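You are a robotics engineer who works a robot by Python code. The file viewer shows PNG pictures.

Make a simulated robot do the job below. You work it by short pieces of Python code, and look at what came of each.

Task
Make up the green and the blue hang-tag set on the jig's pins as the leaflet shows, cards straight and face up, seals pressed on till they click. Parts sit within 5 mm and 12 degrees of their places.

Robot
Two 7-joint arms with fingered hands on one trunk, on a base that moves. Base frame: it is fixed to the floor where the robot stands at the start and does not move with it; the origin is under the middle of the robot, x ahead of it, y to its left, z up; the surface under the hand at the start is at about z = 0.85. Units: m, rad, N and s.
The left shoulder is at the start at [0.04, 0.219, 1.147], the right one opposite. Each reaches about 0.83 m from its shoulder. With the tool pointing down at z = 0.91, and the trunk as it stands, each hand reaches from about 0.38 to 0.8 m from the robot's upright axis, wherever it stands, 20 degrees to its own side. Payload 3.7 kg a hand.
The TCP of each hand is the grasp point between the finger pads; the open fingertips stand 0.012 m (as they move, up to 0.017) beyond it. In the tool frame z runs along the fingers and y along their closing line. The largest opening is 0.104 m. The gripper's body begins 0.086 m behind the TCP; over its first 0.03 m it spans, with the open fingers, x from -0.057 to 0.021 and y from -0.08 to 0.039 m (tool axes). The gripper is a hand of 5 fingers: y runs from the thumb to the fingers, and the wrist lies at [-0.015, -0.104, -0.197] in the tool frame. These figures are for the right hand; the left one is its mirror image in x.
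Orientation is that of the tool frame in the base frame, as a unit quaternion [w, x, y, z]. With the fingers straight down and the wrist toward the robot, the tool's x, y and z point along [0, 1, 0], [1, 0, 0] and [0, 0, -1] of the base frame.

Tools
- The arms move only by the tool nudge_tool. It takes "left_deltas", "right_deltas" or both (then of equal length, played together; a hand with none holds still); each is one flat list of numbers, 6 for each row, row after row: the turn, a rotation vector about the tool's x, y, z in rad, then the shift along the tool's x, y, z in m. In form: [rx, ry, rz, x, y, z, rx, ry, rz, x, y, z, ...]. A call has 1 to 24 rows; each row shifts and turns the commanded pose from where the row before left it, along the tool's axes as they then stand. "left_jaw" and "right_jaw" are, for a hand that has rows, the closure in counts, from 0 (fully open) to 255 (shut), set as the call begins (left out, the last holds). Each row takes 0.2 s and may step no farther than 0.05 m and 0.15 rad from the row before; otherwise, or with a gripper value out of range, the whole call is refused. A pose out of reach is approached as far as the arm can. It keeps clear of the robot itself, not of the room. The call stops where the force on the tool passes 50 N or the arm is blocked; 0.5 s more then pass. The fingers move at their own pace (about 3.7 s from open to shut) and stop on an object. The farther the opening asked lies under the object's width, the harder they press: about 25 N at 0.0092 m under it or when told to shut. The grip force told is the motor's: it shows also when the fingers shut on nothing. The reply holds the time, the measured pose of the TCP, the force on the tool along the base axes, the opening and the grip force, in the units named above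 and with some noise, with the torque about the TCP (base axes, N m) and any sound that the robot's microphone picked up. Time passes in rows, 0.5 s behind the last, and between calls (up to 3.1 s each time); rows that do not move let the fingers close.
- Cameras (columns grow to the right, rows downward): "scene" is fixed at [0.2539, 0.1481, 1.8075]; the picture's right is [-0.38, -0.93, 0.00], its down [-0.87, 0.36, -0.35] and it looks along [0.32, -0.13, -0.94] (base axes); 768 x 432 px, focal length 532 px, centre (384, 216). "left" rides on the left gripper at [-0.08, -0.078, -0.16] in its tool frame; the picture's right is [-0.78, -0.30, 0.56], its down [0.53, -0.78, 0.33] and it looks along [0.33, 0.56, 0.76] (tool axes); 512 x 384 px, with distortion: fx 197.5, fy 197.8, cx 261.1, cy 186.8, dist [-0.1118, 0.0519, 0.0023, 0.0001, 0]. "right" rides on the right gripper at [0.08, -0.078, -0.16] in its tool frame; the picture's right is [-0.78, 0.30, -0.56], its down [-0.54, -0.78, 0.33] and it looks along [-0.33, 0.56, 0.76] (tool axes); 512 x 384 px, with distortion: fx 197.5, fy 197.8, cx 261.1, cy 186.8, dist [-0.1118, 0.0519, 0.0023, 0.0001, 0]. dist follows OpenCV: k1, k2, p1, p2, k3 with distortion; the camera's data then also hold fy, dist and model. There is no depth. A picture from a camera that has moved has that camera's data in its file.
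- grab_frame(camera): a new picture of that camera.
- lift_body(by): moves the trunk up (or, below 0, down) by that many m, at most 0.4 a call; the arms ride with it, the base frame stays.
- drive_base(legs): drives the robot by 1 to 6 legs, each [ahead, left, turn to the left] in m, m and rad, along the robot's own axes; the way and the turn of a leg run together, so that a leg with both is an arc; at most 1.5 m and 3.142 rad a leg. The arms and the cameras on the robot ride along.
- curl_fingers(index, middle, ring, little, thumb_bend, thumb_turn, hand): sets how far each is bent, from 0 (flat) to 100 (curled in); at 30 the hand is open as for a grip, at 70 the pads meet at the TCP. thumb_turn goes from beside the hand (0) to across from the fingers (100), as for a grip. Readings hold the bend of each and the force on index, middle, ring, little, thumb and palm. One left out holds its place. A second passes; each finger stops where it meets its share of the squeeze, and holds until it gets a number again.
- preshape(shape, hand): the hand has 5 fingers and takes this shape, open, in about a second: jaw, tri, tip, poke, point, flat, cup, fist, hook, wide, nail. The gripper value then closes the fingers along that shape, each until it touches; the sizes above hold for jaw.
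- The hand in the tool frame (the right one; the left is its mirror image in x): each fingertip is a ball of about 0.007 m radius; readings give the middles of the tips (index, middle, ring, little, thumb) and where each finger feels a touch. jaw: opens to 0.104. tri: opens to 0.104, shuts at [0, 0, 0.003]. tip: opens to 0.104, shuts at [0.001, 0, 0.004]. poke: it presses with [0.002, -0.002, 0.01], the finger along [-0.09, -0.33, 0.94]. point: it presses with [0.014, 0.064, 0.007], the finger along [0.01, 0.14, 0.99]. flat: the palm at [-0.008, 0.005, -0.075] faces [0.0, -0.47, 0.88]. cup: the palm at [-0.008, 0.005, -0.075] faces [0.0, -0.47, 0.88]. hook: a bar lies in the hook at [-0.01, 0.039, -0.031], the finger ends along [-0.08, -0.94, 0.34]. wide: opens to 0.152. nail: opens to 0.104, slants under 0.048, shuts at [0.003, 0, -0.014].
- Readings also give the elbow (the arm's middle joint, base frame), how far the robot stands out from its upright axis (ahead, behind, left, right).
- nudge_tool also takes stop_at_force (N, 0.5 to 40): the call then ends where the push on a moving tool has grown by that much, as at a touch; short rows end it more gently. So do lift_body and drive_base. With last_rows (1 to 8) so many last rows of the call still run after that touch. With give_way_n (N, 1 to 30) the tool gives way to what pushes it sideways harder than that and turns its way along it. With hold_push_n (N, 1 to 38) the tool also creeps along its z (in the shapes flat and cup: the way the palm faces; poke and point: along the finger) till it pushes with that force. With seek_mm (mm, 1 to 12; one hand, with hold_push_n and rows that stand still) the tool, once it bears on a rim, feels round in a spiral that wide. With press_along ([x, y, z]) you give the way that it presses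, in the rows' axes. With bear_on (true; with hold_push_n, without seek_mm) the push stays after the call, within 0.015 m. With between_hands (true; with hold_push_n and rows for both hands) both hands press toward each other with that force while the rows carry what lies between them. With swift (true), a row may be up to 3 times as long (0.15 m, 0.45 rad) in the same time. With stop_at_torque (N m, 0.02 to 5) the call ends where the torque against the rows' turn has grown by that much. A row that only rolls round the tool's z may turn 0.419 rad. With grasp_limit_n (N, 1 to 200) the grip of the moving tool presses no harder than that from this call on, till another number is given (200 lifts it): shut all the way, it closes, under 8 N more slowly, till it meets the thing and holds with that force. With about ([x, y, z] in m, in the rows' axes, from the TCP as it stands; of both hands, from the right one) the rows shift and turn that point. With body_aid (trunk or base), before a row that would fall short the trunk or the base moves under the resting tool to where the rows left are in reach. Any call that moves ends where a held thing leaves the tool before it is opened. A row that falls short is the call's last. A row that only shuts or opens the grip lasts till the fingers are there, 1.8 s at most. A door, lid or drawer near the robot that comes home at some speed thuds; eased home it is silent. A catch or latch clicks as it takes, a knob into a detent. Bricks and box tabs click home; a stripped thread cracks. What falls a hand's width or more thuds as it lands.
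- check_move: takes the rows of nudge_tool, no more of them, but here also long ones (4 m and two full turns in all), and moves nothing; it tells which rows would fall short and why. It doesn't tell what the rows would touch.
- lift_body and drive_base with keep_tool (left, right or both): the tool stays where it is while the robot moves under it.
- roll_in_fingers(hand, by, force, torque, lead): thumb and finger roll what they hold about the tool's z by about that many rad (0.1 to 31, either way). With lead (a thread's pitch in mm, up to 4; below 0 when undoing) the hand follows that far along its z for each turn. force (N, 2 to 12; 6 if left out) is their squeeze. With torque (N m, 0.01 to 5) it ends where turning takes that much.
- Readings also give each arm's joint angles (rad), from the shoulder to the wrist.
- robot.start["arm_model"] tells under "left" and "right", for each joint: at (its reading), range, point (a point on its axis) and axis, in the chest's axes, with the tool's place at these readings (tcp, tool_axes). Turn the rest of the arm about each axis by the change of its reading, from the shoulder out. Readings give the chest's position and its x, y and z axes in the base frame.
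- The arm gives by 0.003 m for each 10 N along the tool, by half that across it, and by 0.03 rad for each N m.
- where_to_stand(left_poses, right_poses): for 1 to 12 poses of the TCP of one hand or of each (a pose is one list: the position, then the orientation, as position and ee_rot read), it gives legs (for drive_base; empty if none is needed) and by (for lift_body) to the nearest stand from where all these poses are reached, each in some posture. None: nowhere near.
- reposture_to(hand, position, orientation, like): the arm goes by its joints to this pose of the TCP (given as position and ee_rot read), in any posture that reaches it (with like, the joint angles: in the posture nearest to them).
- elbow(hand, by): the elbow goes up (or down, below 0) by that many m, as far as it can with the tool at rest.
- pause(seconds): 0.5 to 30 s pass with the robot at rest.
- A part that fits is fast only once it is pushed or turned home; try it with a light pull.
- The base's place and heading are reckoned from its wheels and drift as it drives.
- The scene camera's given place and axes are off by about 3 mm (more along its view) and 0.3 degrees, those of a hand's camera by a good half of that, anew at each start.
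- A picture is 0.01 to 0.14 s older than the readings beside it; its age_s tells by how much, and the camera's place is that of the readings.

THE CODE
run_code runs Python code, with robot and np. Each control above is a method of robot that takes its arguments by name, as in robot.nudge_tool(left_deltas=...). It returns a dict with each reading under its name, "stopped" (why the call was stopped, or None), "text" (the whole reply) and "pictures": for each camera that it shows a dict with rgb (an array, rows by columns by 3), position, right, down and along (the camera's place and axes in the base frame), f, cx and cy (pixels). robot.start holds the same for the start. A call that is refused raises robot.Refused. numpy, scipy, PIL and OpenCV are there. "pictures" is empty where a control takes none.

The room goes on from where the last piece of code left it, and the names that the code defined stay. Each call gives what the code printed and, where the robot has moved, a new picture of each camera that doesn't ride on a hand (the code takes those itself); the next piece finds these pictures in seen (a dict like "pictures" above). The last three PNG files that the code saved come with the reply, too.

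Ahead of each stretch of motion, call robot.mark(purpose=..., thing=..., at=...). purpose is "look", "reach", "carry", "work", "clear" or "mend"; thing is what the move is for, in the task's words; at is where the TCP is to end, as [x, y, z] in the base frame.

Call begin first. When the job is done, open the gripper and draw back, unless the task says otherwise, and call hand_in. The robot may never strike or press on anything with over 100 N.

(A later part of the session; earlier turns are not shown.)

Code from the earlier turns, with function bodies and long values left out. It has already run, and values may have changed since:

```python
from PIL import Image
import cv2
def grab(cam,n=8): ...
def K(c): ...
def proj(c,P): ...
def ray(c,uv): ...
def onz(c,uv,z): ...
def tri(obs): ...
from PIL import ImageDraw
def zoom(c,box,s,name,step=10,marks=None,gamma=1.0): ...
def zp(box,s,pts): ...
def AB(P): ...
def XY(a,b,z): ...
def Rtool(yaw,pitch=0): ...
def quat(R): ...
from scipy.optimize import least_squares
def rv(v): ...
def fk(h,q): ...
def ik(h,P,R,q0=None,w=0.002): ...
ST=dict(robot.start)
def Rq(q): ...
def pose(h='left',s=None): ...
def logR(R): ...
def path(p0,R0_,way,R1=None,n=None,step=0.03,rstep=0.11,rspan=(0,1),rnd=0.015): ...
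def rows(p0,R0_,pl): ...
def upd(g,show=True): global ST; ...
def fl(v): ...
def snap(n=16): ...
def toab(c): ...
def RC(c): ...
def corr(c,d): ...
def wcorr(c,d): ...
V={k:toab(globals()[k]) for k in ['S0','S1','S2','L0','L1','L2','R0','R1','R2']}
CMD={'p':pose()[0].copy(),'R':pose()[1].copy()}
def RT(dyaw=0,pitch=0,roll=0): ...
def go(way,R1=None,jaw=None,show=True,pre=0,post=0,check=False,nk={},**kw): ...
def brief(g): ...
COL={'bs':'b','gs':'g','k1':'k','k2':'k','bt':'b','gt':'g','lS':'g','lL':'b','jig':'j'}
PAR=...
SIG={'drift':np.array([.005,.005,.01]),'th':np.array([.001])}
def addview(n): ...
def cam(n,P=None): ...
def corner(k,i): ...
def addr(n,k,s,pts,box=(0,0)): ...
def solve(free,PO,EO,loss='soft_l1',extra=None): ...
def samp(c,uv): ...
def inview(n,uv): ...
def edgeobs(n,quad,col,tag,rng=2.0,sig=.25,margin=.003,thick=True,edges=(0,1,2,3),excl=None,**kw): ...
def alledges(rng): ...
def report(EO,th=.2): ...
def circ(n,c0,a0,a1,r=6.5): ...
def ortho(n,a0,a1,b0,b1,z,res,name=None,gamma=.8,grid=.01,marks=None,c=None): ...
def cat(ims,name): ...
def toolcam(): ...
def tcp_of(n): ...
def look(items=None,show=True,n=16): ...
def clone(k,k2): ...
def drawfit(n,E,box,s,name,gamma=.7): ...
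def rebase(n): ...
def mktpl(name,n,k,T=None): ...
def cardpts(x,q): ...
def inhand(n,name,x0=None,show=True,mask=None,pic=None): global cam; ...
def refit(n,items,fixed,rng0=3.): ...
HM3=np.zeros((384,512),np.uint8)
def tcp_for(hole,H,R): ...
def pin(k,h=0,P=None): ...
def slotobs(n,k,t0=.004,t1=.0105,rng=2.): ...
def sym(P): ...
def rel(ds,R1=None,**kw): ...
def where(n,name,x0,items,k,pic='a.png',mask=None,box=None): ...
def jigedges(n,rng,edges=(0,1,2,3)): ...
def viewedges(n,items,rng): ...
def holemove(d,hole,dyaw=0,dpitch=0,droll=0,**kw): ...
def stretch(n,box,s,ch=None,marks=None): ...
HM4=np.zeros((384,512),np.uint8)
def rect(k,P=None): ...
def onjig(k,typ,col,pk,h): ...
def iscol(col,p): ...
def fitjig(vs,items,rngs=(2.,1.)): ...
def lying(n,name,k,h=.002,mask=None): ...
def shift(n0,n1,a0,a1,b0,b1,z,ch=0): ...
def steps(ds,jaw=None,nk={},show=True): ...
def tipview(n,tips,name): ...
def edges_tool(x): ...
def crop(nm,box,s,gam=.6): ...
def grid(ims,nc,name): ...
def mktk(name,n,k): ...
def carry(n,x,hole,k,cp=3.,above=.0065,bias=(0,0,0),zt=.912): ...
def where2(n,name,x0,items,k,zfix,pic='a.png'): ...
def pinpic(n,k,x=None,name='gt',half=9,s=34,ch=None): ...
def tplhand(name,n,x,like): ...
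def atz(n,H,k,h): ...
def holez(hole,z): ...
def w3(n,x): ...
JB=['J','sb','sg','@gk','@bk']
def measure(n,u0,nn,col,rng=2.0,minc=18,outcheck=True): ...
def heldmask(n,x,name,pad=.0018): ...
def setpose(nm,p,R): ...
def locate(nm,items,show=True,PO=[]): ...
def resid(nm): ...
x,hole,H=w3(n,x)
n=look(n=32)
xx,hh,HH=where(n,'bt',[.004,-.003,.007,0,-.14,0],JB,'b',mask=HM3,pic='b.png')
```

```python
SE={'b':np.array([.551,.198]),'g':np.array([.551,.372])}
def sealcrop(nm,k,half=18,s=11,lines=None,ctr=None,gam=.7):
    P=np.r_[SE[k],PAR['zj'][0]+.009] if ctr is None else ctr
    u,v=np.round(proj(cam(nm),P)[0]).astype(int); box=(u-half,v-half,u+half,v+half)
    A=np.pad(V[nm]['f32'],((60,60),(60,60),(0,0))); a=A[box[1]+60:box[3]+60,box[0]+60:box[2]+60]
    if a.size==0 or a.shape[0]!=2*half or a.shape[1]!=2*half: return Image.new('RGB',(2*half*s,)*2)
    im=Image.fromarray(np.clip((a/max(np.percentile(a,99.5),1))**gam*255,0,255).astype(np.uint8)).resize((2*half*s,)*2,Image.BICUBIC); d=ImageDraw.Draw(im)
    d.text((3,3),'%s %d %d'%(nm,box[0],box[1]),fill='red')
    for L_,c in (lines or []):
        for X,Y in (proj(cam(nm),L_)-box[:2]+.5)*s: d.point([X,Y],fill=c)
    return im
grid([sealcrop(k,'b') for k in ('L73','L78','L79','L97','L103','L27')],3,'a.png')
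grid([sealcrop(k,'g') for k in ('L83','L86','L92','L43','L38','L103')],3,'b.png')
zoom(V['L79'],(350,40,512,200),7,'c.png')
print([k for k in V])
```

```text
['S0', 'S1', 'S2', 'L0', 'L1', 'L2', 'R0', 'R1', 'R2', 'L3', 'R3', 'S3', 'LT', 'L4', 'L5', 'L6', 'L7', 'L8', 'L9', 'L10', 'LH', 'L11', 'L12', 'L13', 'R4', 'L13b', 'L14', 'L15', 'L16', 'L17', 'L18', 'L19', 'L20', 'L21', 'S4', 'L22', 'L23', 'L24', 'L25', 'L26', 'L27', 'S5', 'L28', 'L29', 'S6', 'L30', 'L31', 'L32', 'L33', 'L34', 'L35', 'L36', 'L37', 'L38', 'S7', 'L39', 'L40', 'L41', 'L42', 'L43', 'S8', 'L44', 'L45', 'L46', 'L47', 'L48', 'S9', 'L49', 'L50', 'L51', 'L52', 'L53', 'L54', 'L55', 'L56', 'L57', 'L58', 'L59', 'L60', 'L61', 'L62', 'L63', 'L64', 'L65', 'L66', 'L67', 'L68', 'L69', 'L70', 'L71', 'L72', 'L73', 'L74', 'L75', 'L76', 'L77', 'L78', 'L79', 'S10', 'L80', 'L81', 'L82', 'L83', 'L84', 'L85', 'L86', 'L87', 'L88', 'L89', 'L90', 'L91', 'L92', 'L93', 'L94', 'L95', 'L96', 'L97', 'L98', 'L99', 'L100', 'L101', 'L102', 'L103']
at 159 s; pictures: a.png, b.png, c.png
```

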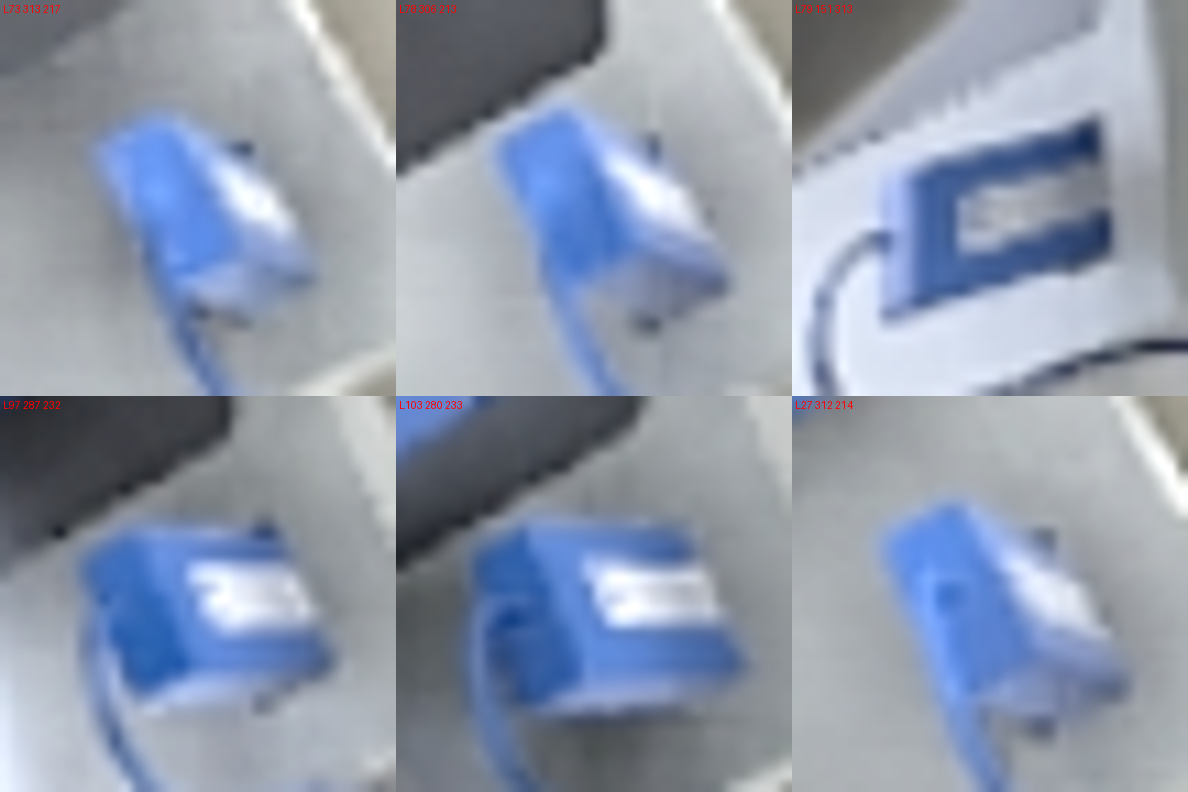

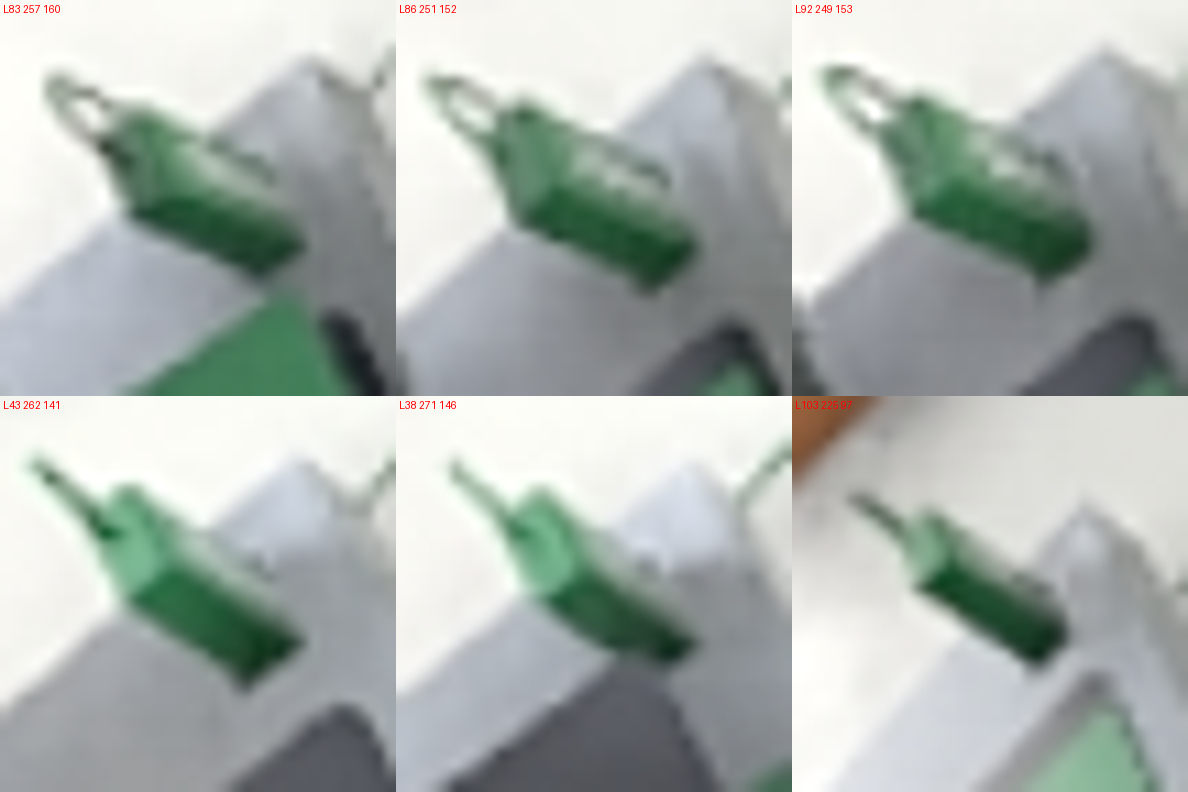

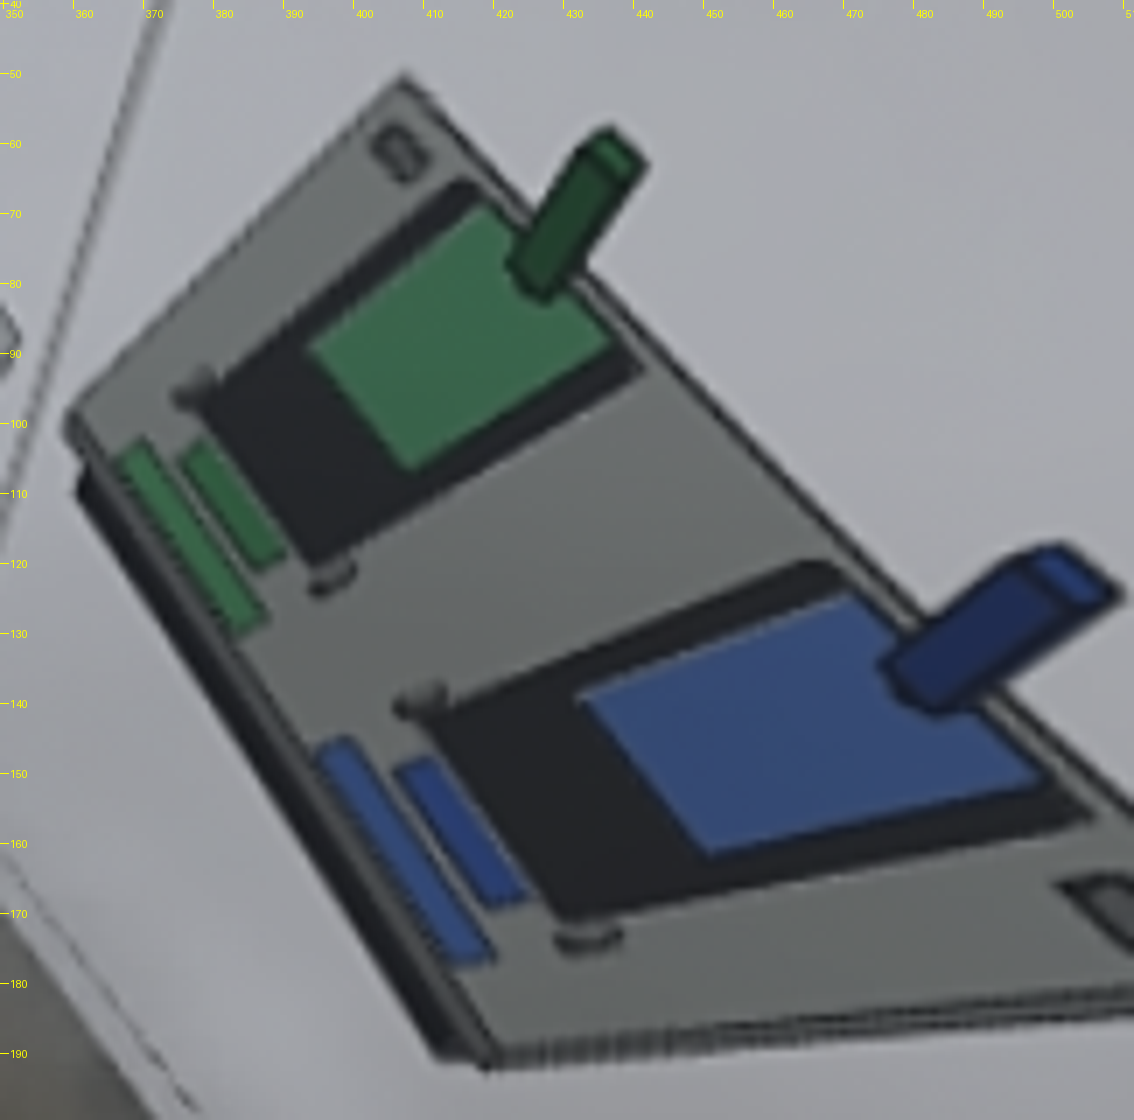

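```python
from scipy.ndimage import gaussian_filter
def boxof(nm,k,half=18):
    u,v=np.round(proj(cam(nm),np.r_[SE[k],PAR['zj'][0]+.009])[0]).astype(int); return np.array([u-half,v-half])
ann={('L78','b'):[((-1,1,1),(99,150)),((1,1,1),(171,103)),((1,-1,1),(231,245)),((1,-1,0),(337,283))],
('L79','b'):[((-1,1,1),(88,178)),((1,1,1),(118,172)),((1,-1,1),(120,314)),((-1,-1,1),(92,322)),((1,1,0),(311,120)),((1,-1,0),(321,252))],
('L103','b'):[((-1,1,1),(74,166)),((1,1,1),(131,129)),((1,-1,1),(189,286)),((-1,-1,1),(129,318)),((1,-1,0),(352,272)),((1,1,0),(294,131))],
('L43','g'):[((-1,1,1),(97,116)),((1,1,1),(131,87)),((1,-1,1),(170,166)),((-1,-1,1),(128,204)),((-1,-1,0),(245,292)),((1,-1,0),(303,246))],
('L92','g'):[((-1,1,1),(84,128)),((1,1,1),(128,93)),((1,-1,1),(166,180)),((-1,-1,1),(118,215)),((-1,-1,0),(253,283)),((1,-1,0),(303,245))],
('L103','g'):[((1,-1,1),(156,157)),((-1,-1,1),(126,189)),((-1,-1,0),(248,272)),((1,-1,0),(278,239))]}
OB=[(nm,k,np.array(c),boxof(nm,k)+np.array(p)/11-.5) for (nm,k),l in ann.items() for c,p in l]
def f(v):
    r=[]
    for nm,k,c,uv in OB:
        o=v[:2] if k=='b' else v[2:4]
        r.append(proj(cam(nm),np.r_[o+c[:2]*v[4:6]/2,PAR['zj'][0]+c[2]*v[6]])[0]-uv+(v[7:9]*1e3 if nm=='L79' else 0))
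    return np.concatenate(r)
s=least_squares(f,np.r_[SE['b'],SE['g'],.006,.012,.018,0,0],x_scale=1e-3); print(np.round(s.x*1e3,2),s.fun.std()); sv=s.x

def sealgrid(c,box,ss=4):
    us=(np.arange(box[0]*ss,box[2]*ss)+.5)/ss-.5; vs=(np.arange(box[1]*ss,box[3]*ss)+.5)/ss-.5
    U,Vv=np.meshgrid(us,vs); return U,Vv
def cover(c,Q,U,Vv,ss=4):
    uv=proj(c,Q); ar=np.sum(uv[:,0]*np.roll(uv[:,1],-1)-uv[:,1]*np.roll(uv[:,0],-1)); m=np.ones_like(U)
    for i in range(len(uv)):
        a,b=uv[i],uv[(i+1)%len(uv)]; t=(b-a)/(np.linalg.norm(b-a)+1e-9); d=np.sign(ar)*((Vv-a[1])*t[0]-(U-a[0])*t[1]); m=m*np.clip(.5+d*ss,0,1)
    return m
def sealfaces(c,top,R,T,W,Lg,lab):
    """top: centre of the top face; R: columns far,left,up"""
    P=lambda q:top+np.array(q)@R.T; t,w=T/2,W/2; cl=(c['position']-top)@R
    F=[P([[t,w,0],[t,-w,0],[-t,-w,0],[-t,w,0]])]
    sx=t*np.sign(cl[0]); sy=w*np.sign(cl[1])
    F.append(P([[sx,w,0],[sx,-w,0],[sx,-w,-Lg],[sx,w,-Lg]])); F.append(P([[t,sy,0],[-t,sy,0],[-t,sy,-Lg],[t,sy,-Lg]]))
    l0,l1,lw=lab; l1=min(l1,Lg)
    F.append(P([[sx,lw/2,-l0],[sx,-lw/2,-l0],[sx,-lw/2,-l1],[sx,lw/2,-l1]]))
    return F
YC=np.array([[.299,.587,.114],[-.169,-.331,.5],[.5,-.419,-.081]])
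class SealView:
    def __init__(s,nm,c,F,excl=None,band=2.5):
        uv=proj(c,np.vstack(F)); s.box=box=np.r_[np.floor(uv.min(0)-7),np.ceil(uv.max(0)+8)].astype(int); s.c=c; s.nm=nm
        s.U,s.V=sealgrid(c,box); s.img=V[nm]['f32'][box[1]:box[3],box[0]:box[2]].astype(float)
        m=sum(cover(c,Q,s.U,s.V) for Q in F[:3]); D=cv2.distanceTransform((m<.5).astype(np.uint8),cv2.DIST_L2,5)[2::4,2::4]/4
        ex=np.zeros(D.shape,bool) if excl is None else excl[box[1]:box[3],box[0]:box[2]]>0
        s.ok=(D<band)&~ex
        s.bg=cv2.inpaint(np.clip(s.img,0,255).astype(np.uint8),((D<1.8)|ex).astype(np.uint8),2,cv2.INPAINT_NS).astype(float)@YC.T; s.y=s.img@YC.T
        u,v=np.meshgrid(np.arange(box[0],box[2]),np.arange(box[1],box[3])); s.du=(u-uv[:,0].mean())/10; s.dv=(v-uv[:,1].mean())/10
    def res(s,F,full=False):
        M=[cover(s.c,Q,s.U,s.V) for Q in F]; r=[]; out=[]
        for ch,sg in ((0,.6),(1,1.),(2,1.)):
            if ch<2: B=[gaussian_filter(m,sg*4).reshape(m.shape[0]//4,4,-1,4)[:,1:3,:,1:3].mean((1,3)) for m in M]
            o=1-B[0]-B[1]-B[2]; A=np.stack(B+[B[1]*s.du,B[1]*s.dv,B[2]*s.du,o*s.du,o*s.dv,o],-1); t=s.y[...,ch]-o*s.bg[...,ch]
            reg=np.diag([.01]*4+[.3]*3+[1.]*3); co=np.linalg.solve(A[s.ok].T@A[s.ok]+reg**2,A[s.ok].T@t[s.ok]); e=t-A@co; r.append(e[s.ok]); out.append(s.y[...,ch]-e)
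        if full: return np.stack(out,-1)@np.linalg.inv(YC).T
        return np.concatenate(r)/3
    def pic(s,F,sc=9):
        mod=s.res(F,True); mod[~s.ok]*=.6; ims=[]; hi=np.percentile(s.img,99.5)
        for a in (s.img,mod):
            im=Image.fromarray(np.clip((np.clip(a,0,None)/hi)**.75*255,0,255).astype(np.uint8)).resize((a.shape[1]*sc,a.shape[0]*sc),Image.BICUBIC); ims.append(im)
        d=ImageDraw.Draw(ims[0])
        for Q in F:
            q=(proj(s.c,Q)-s.box[:2]+.5)*sc
            for i in range(4):
                for t in np.linspace(0,1,14): d.point(list(q[i]*(1-t)+q[(i+1)%4]*t),fill='red')
        d.text((2,2),s.nm,fill='red')
        o=Image.new('RGB',(ims[0].width,2*ims[0].height)); o.paste(ims[0],(0,0)); o.paste(ims[1],(0,ims[0].height)); return o
SVs={'b':['L73','L76','L78','L97','L99','L103'],'g':['L41','L43','L83','L86','L92','L78','L103']}
def Fp(v,k,c):
    o=v[:3] if k=='b' else v[3:6]
    return sealfaces(c,np.r_[o[:2],PAR['zj'][0]+v[8]],rv([0,0,o[2]*20]),v[6],v[7],v[8],(v[9],1,v[10]))
v0=np.r_[sv[:2],0,sv[2:4],0,sv[4:7],.004,.006]
for it in range(2):
    VS=[(k,SealView(nm,cam(nm),Fp(v0,k,cam(nm)))) for k in SVs for nm in SVs[k]]
    s=least_squares(lambda v:np.concatenate([w.res(Fp(v0+v*1e-3,k,w.c)) for k,w in VS]),np.zeros(11),loss='soft_l1',diff_step=None,max_nfev=12); v0=v0+s.x*1e-3
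    print(np.round(v0*1e3,2),s.fun.std())
cat([w.pic(Fp(v0,k,w.c)) for k,w in VS if w.nm in ('L73','L78','L103') and k=='b'],'a.png')
cat([w.pic(Fp(v0,k,w.c)) for k,w in VS if w.nm in ('L43','L92','L103') and k=='g'],'b.png')
```

```text
[551.33 196.56 551.28 372.88   5.26  10.16  19.36   0.53  -0.05] 0.4311383550439905
[551.44 196.63   2.19 551.15 372.88   0.45   5.64  10.58  19.48   4.32   4.41] 1.2577503190435892
[551.43 196.68   2.08 551.15 372.9    0.5    5.64  10.63  19.46   4.35   4.4 ] 1.287606635340693
at 159 s; pictures: a.png, b.png
```

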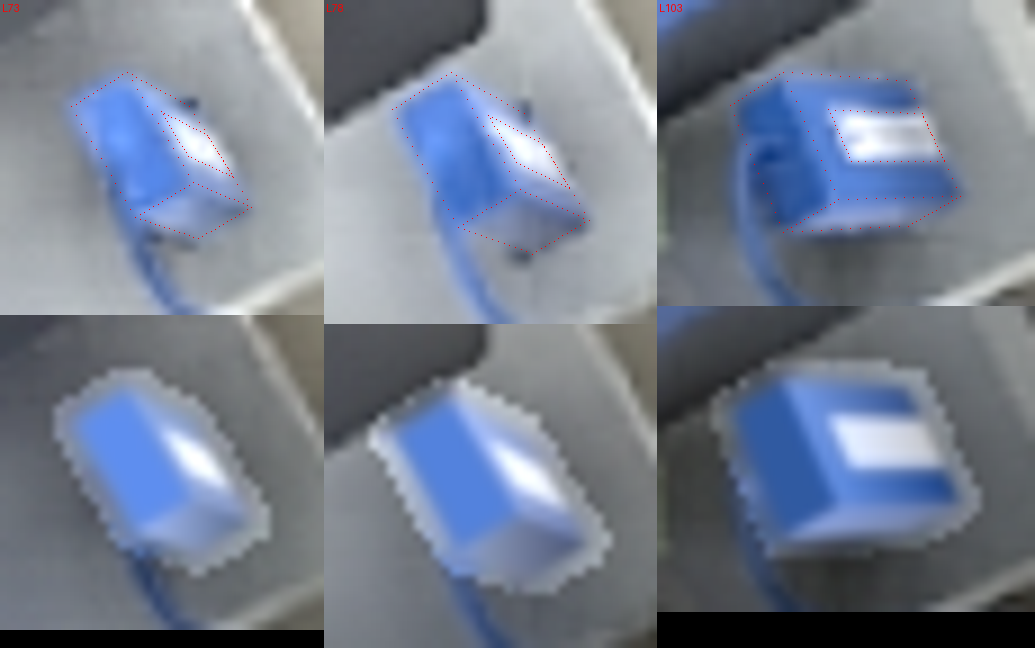

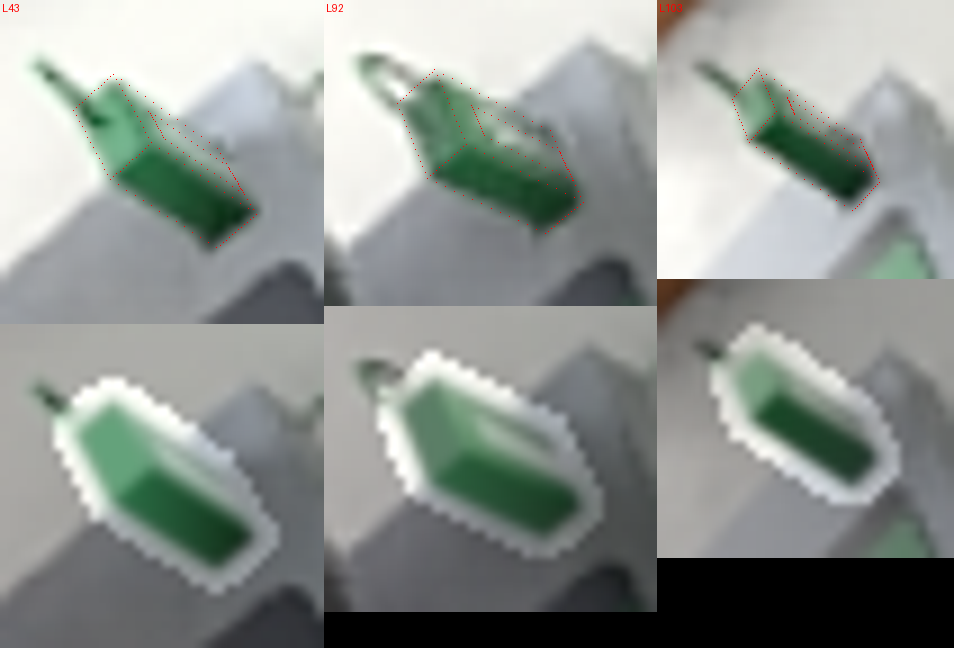

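```python
SE={'b':v0[:2].copy(),'g':v0[3:5].copy()}; ST_,SW,SH,LAB0,LABW=v0[6:11]; zj=PAR['zj'][0]
rebase('L103')
g=rel([[0,0,.010]],n=2,show=False)
ga=(SE['b'][0]-.002,SE['b'][1]+.0006,.8795); Rg=RT(0.)
robot.mark(purpose='reach',thing='blue seal',at=fl(XY(*ga)))
p=AB(CMD['p'])[0]
way=[(p[0],p[1],.906),(ga[0],ga[1],.908),(ga[0],ga[1],.896)]
t=go(way+[ga],Rg,check=True,rnd=.015,step=.02); print(t.split('\n')[0]); assert t.startswith('every')
g=go(way,Rg,rnd=.015,step=.016,jaw=201)
onjig('@bt','t',COL['bt'],'b',.0024); PAR['@bt'][2]=.065
n=look(n=16)
zoom(V[n],(0,0,512,384),2.5,'a.png',step=50)
zoom(V[n],(215,160,315,290),9,'b.png',gamma=.6,step=5)
```

```text
every row is in reach
t 161.8 stopped None ab [0.549  0.1971 0.8958] err mm [-0.5 -0.2 -0.2] rot [-0.0031  0.0065  0.0004]
  F [0.4, 0.6, 0.6] w 0.0223 gf 0.1 ff [0.0, 0.0, 0.0, 0.0, 0.0, 0.1] q [1.808, 0.325, -2.021, 1.892, 1.428, -1.752, 2.749] chest [0.1602, -0.1259, 1.1463]
  tips [[-0.0025, 0.0179, -0.0143], [0.0079, -0.0038, -0.0476], [-0.002, -0.0189, -0.0145]]
at 162 s; pictures: scene, a.png, b.png
```

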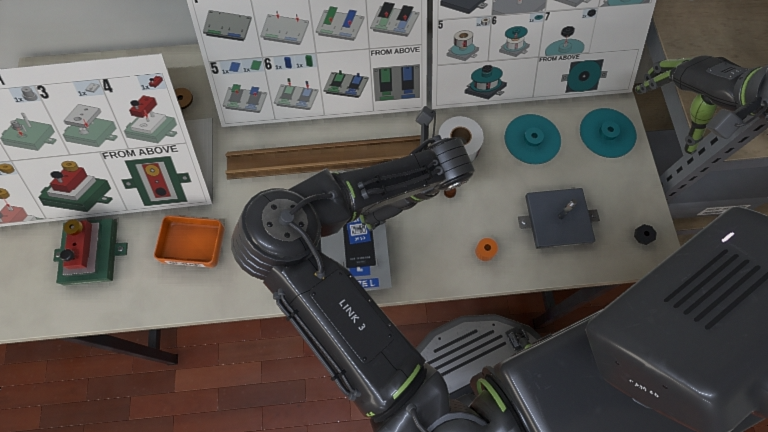

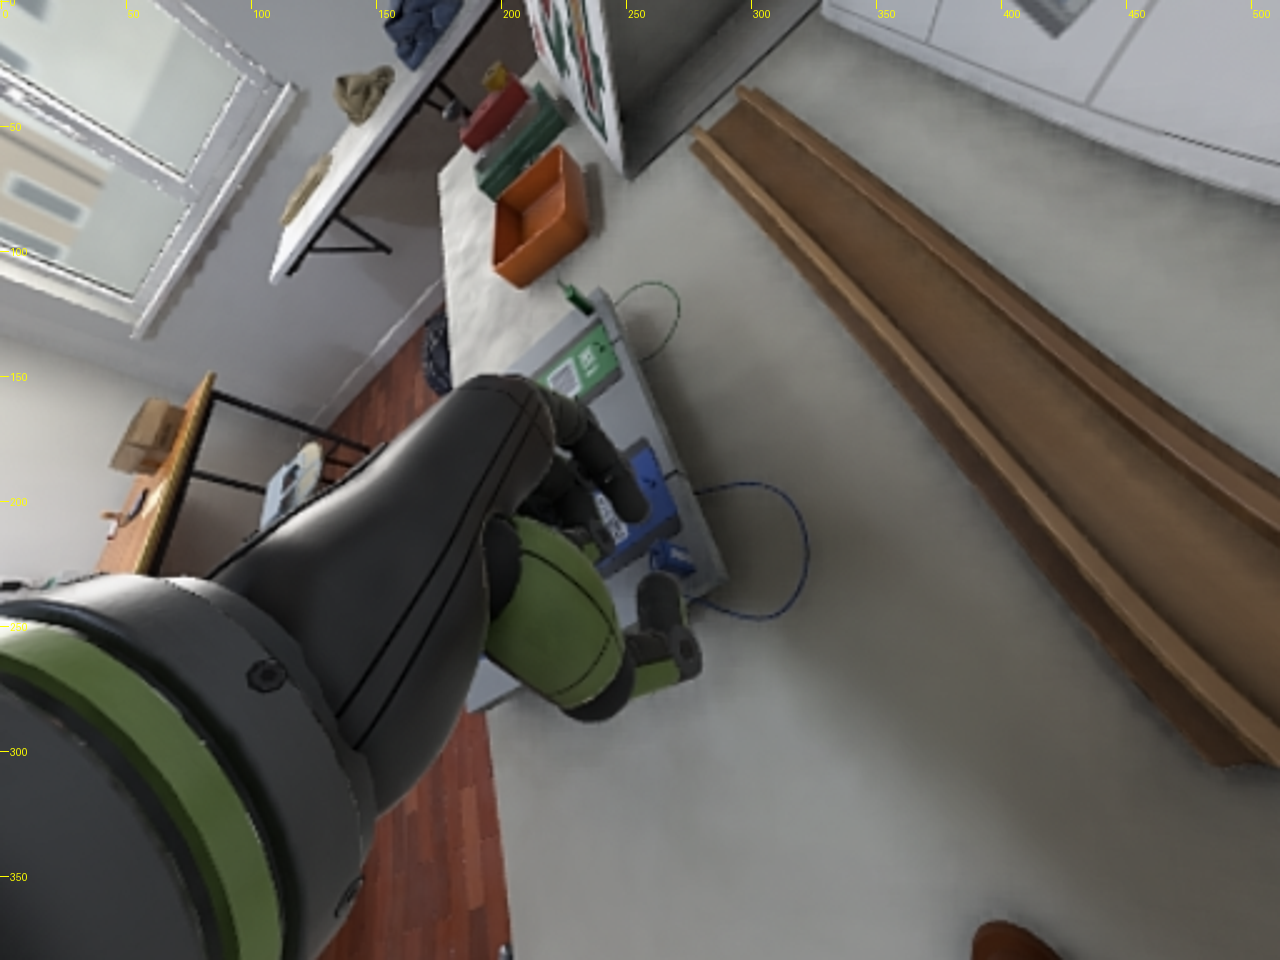

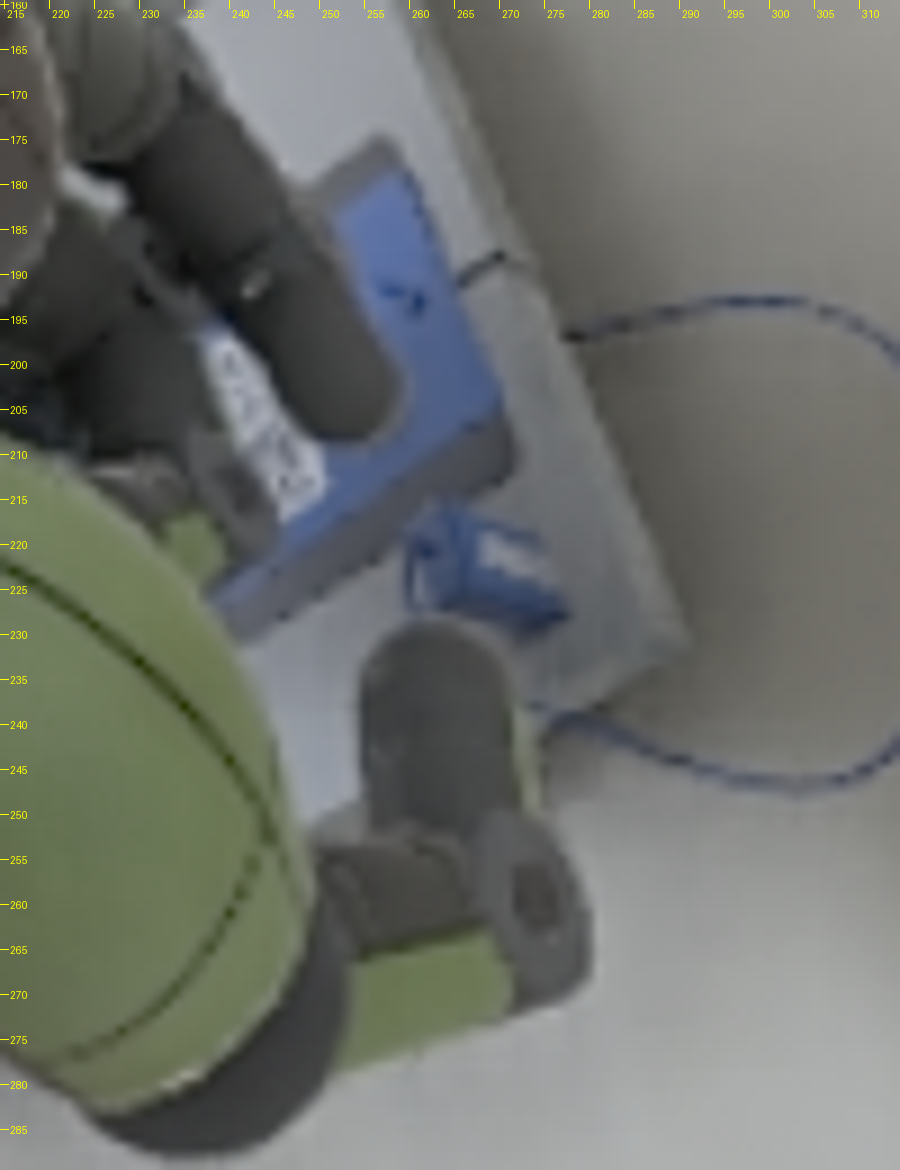

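```python
def fingermask(tips,pad=1.5,base=True):
    tc=toolcam(); ss=4; m=np.zeros((384*ss,512*ss),np.uint8)
    for t,r,dv in ((tips[0],7.0,(-9,-17)),(tips[4],8.6,(1.5,22))):
        uv=proj(tc,np.array(t))[0]+((0,0) if r<8 else (.3,-1.2)); a=np.round((uv+.5)*ss).astype(int); b=np.round((uv+dv+.5)*ss).astype(int)
        cv2.line(m,tuple(int(i) for i in a),tuple(int(i) for i in b),1,int(2*(r+pad)*ss))
    m=m[2::4,2::4]
    return np.maximum(m,np.maximum(HM3,HM4)) if base else m
JS=['J','sb','sg','@gk','@bk']
def look2(k=16,held=False):
    n=look(n=k); V[n]['tips']=ST['left_fingertips']; m=fingermask(V[n]['tips'],3.5)
    if held: cv2.line(m,(256,216),(270,223),1,22)
    V[n]['HM']=m; locate(n,JS); return n
V[n]['tips']=ST['left_fingertips']; V[n]['HM']=fingermask(V[n]['tips'],3.5)
PAR['@gk'][0]+=.0003
locate(n,JS); resid(n)
def pocketfit(n,k,pic='b.png'):
    c=cam(n); F=lambda v:sealfaces(c,np.r_[SE[k]+v[:2]*1e-3,zj+SH],rv([0,0,v[2]*.02]),ST_,SW,SH,(LAB0,1,LABW))
    w=SealView(n,c,F(np.zeros(3)),fingermask(V[n]['tips'],1.2,False))
    s=least_squares(lambda v:np.r_[w.res(F(v)),v[2]],np.zeros(3),loss='soft_l1'); p,R=tcp_of(n)
    top=(np.r_[SE[k]+s.x[:2]*1e-3,zj+SH]-p)@R
    print('seal shift',np.round(s.x,2),'top in tool',np.round(top*1e3,2),'tips',V[n]['tips'][0],V[n]['tips'][4])
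    if pic: w.pic(F(s.x),14).save(pic)
    return top
top=pocketfit(n,'b')
im=drawfit(n,V[n]['EO'],(200,100,320,290),6,None); d=ImageDraw.Draw(im)
for cnt in cv2.findContours(fingermask(V[n]['tips'],1.2,False),cv2.RETR_LIST,cv2.CHAIN_APPROX_NONE)[0]:
    for u,v in cnt[:,0]: d.point([(u-200+.5)*6,(v-100+.5)*6],fill='yellow')
im.save('a.png')
```

```text
L104 e [-1.06 -0.86  0.13  1.1  -0.05 -1.09] rms 0.71 196 tcp [549.21 196.11 896.16] -cmd [-0.22 -1.16  0.16] rot [-0.0036  0.0047 -0.0006]
    [(('slot', 'b'), 5, -0.06), (('slot', 'g'), 7, -0.29), (('@gk', 0), 14, -0.42), (('@gk', 1), 8, -0.22), (('@gk', 3), 20, -0.02), (('@bk', 0), 6, -0.18), (('@bk', 1), 16, -0.27), (('@bk', 3), 3, 0.15), (('jig', 0), 73, 0.07), (('jig', 1), 11, 0.28), (('jig', 3), 27, -0.03)]
seal shift [ 0.13 -0.22  2.12] top in tool [-2.33  0.35 -2.95] tips [-0.0025, 0.0179, -0.0143] [-0.002, -0.0189, -0.0145]
at 162 s; pictures: b.png, a.png
```

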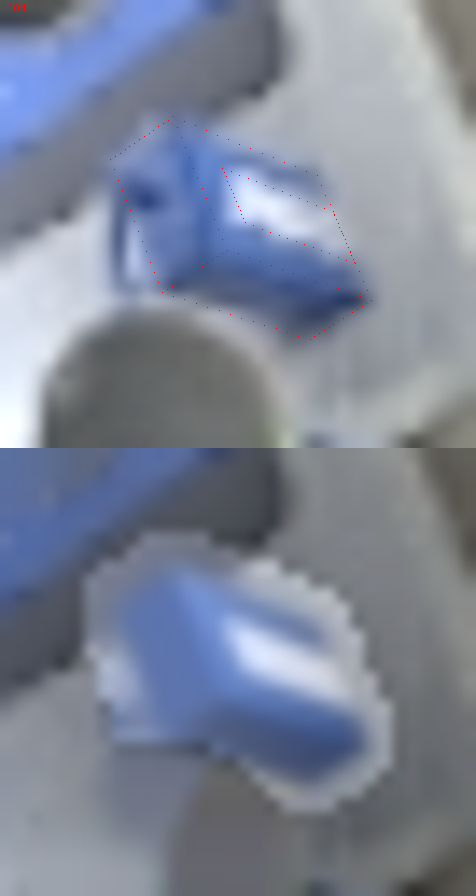

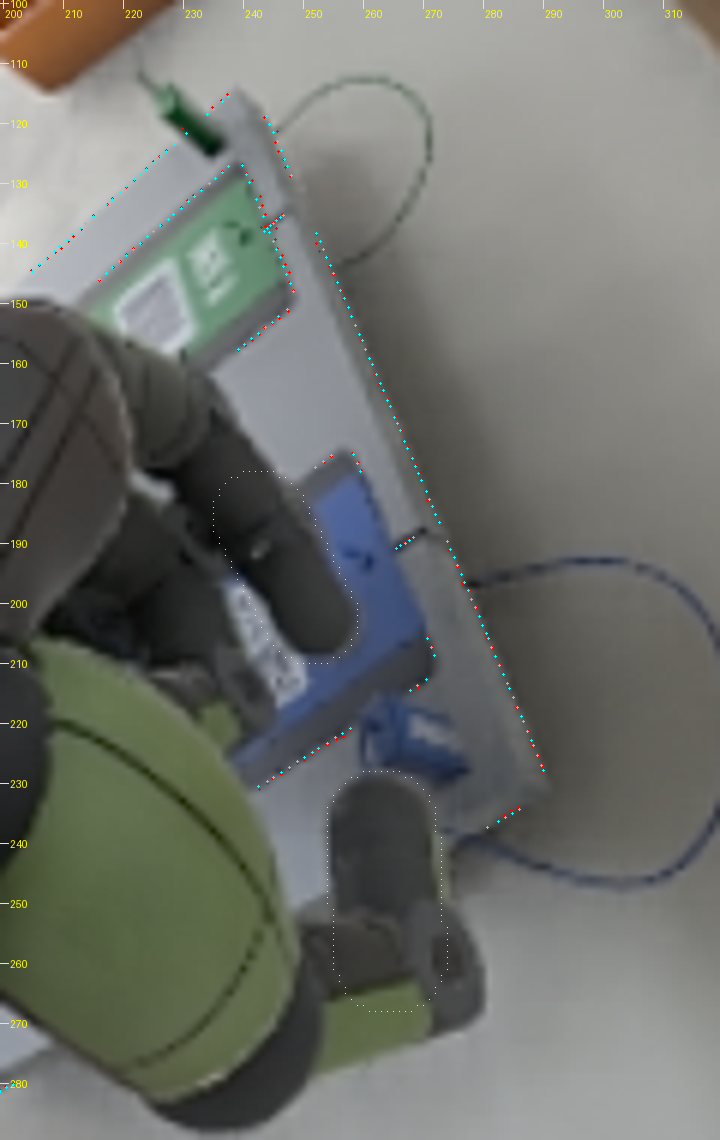

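```python
g=rel([[-.0002,.0002,-.0165]],n=4,nk=dict(stop_at_force=3))
n=look2(); top=pocketfit(n,'b')
zoom(V[n],(225,170,305,270),10,'a.png',gamma=.6,step=5,marks=proj(toolcam(),np.array(V[n]['tips'])[[0,4]]))
```

```text
t 162.9 stopped None ab [0.5495 0.1985 0.8796] err mm [0.2 1.  0.1] rot [-0.0062 -0.0011  0.0004]
  F [0.1, -0.4, 0.0] w 0.0223 gf 0.2 ff [0.1, 0.0, 0.0, 0.0, 0.0, 0.0] q [1.775, 0.321, -2.04, 1.887, 1.389, -1.733, 2.765] chest [0.1602, -0.1259, 1.1463]
  tips [[-0.0025, 0.0179, -0.0143], [0.0079, -0.0038, -0.0476], [-0.002, -0.0189, -0.0145]]
L105 e [-0.12 -0.47 -0.1   0.22 -0.53  0.25] rms 0.68 173 tcp [549.3  197.43 880.06] -cmd [ 0.08 -0.05  0.56] rot [-0.0028 -0.0009  0.0004]
seal shift [ 0.1  -0.13  0.11] top in tool [ -2.24  -0.83 -19.04] tips [-0.0025, 0.0179, -0.0143] [-0.002, -0.0189, -0.0145]
at 163 s; pictures: scene, b.png, a.png
```

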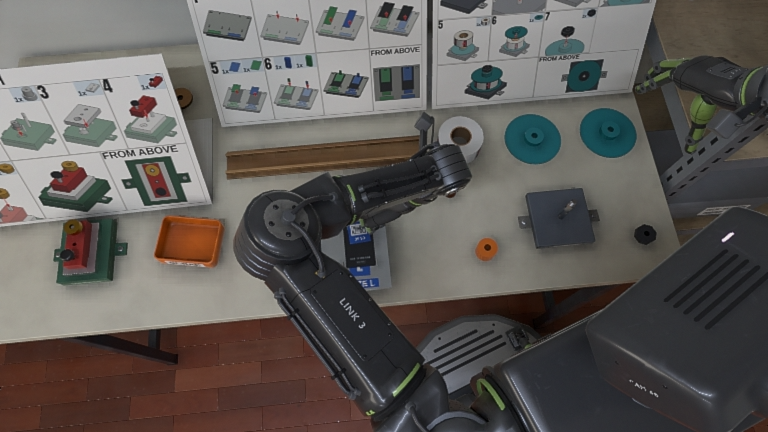

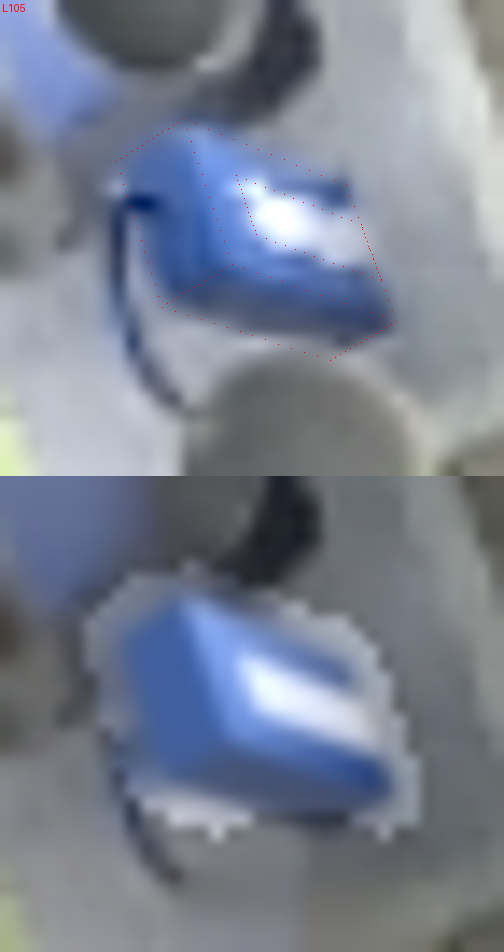

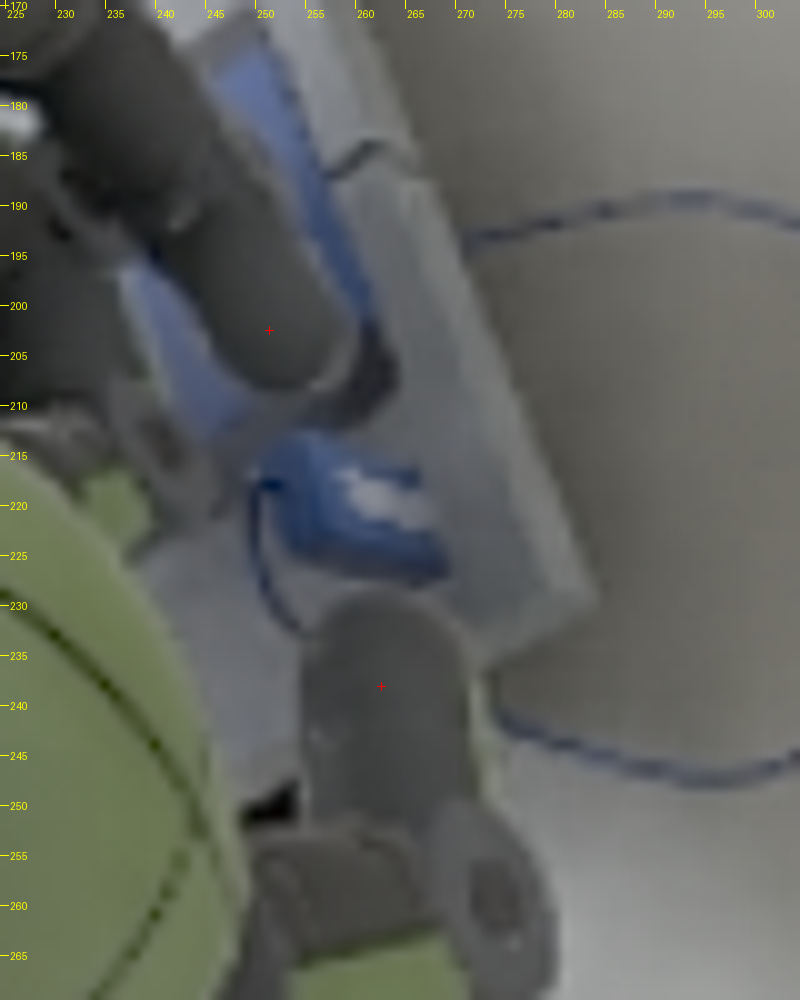

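```python
g=steps([[-.0002,0,0]]+[[0,0,0]]*4,jaw=255,nk=dict(grasp_limit_n=7.5))
n=look2(held=True); top=pocketfit(n,'b')
zoom(V[n],(225,170,305,270),10,'a.png',gamma=.6,step=5,marks=proj(toolcam(),np.array(V[n]['tips'])[[0,4]])); ngrip=n
```

```text
t 165.1 stopped None ab [0.5492 0.199  0.8797] err mm [0.2 1.5 0.2] rot [-0.0062 -0.0011  0.0004]
  F [0.3, 1.1, 0.8] w 0.0059 gf 7.5 ff [6.7, 0.0, 0.0, 0.0, 5.4, 0.0] q [1.775, 0.323, -2.04, 1.887, 1.391, -1.733, 2.765] chest [0.1601, -0.1256, 1.1464]
  tips [[-0.0048, 0.0098, -0.0135], [0.0091, -0.0032, -0.0578], [-0.0031, -0.013, -0.0145]]
  >> left_mean force: [-0.05, 1.36, 0.32]
  >> left_touch: [[-0.0011, 0.0043, -0.0113], -, -, -, [-0.0022, -0.0068, -0.0137]]
  >> right_mean force: [0.45, 0.14, 0.06]
L106 e [-0.05 -0.64  0.46 -0.1  -0.29  0.23] rms 0.68 167 tcp [549.22 198.22 879.75] -cmd [0.19 0.75 0.25] rot [-0.0031 -0.0001  0.0001]
seal shift [0.5  0.18 0.43] top in tool [ -2.71  -1.31 -19.35] tips [-0.0048, 0.0098, -0.0135] [-0.0031, -0.013, -0.0145]
at 167 s; pictures: scene, b.png, a.png
```

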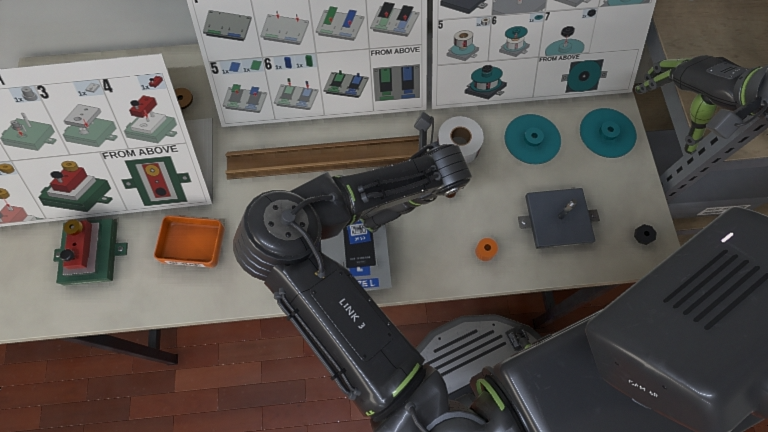

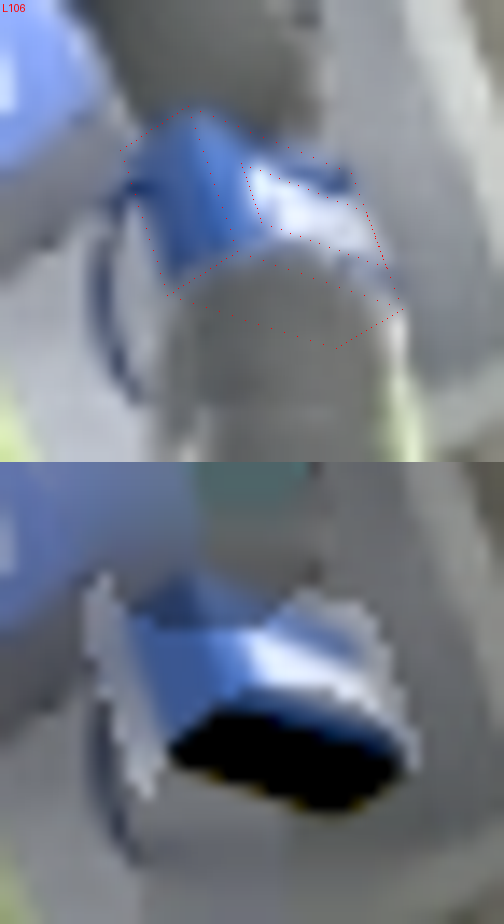

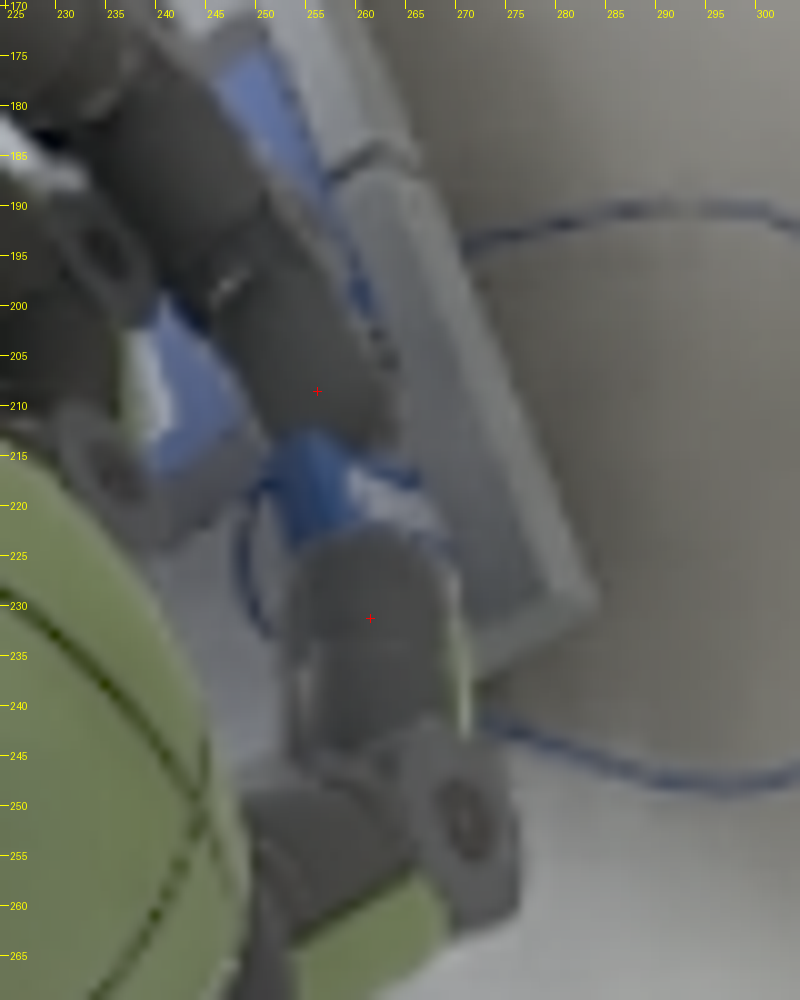

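```python
robot.mark(purpose='carry',thing='blue seal',at=fl(XY(pin('b')[0]-.003,pin('b')[1]+.001,.890)))
g=steps([[0,0,.0008],[0,0,.0012],[0,0,.001]],nk=dict(stop_at_force=6))
n=look2(held=True)
grid([crop(k,(244,200,284,236),15,.7) for k in (ngrip,n)],2,'a.png')
```

```text
t 168.6 stopped None ab [0.5481 0.1989 0.8808] err mm [-0.9  1.5 -1.7] rot [-0.0062 -0.0011  0.0004]
  F [0.3, 2.0, 0.2] w 0.0058 gf 7.2 ff [7.1, 0.0, 0.0, 0.0, 5.3, 0.0] q [1.78, 0.323, -2.037, 1.888, 1.395, -1.737, 2.763] chest [0.1602, -0.1256, 1.1463]
  tips [[-0.0048, 0.0098, -0.0135], [0.0091, -0.0032, -0.0578], [-0.0031, -0.013, -0.0145]]
  >> left_touch: [[-0.0021, 0.005, -0.0103], -, -, -, [-0.0033, -0.0071, -0.0156]]
L107 e [-0.18 -0.52  0.11  0.63 -0.22  0.78] rms 0.65 178 tcp [549.07 197.76 882.31] -cmd [ 0.05  0.29 -0.19] rot [-0.0034  0.0005 -0.0007]
at 169 s; pictures: scene, a.png
```

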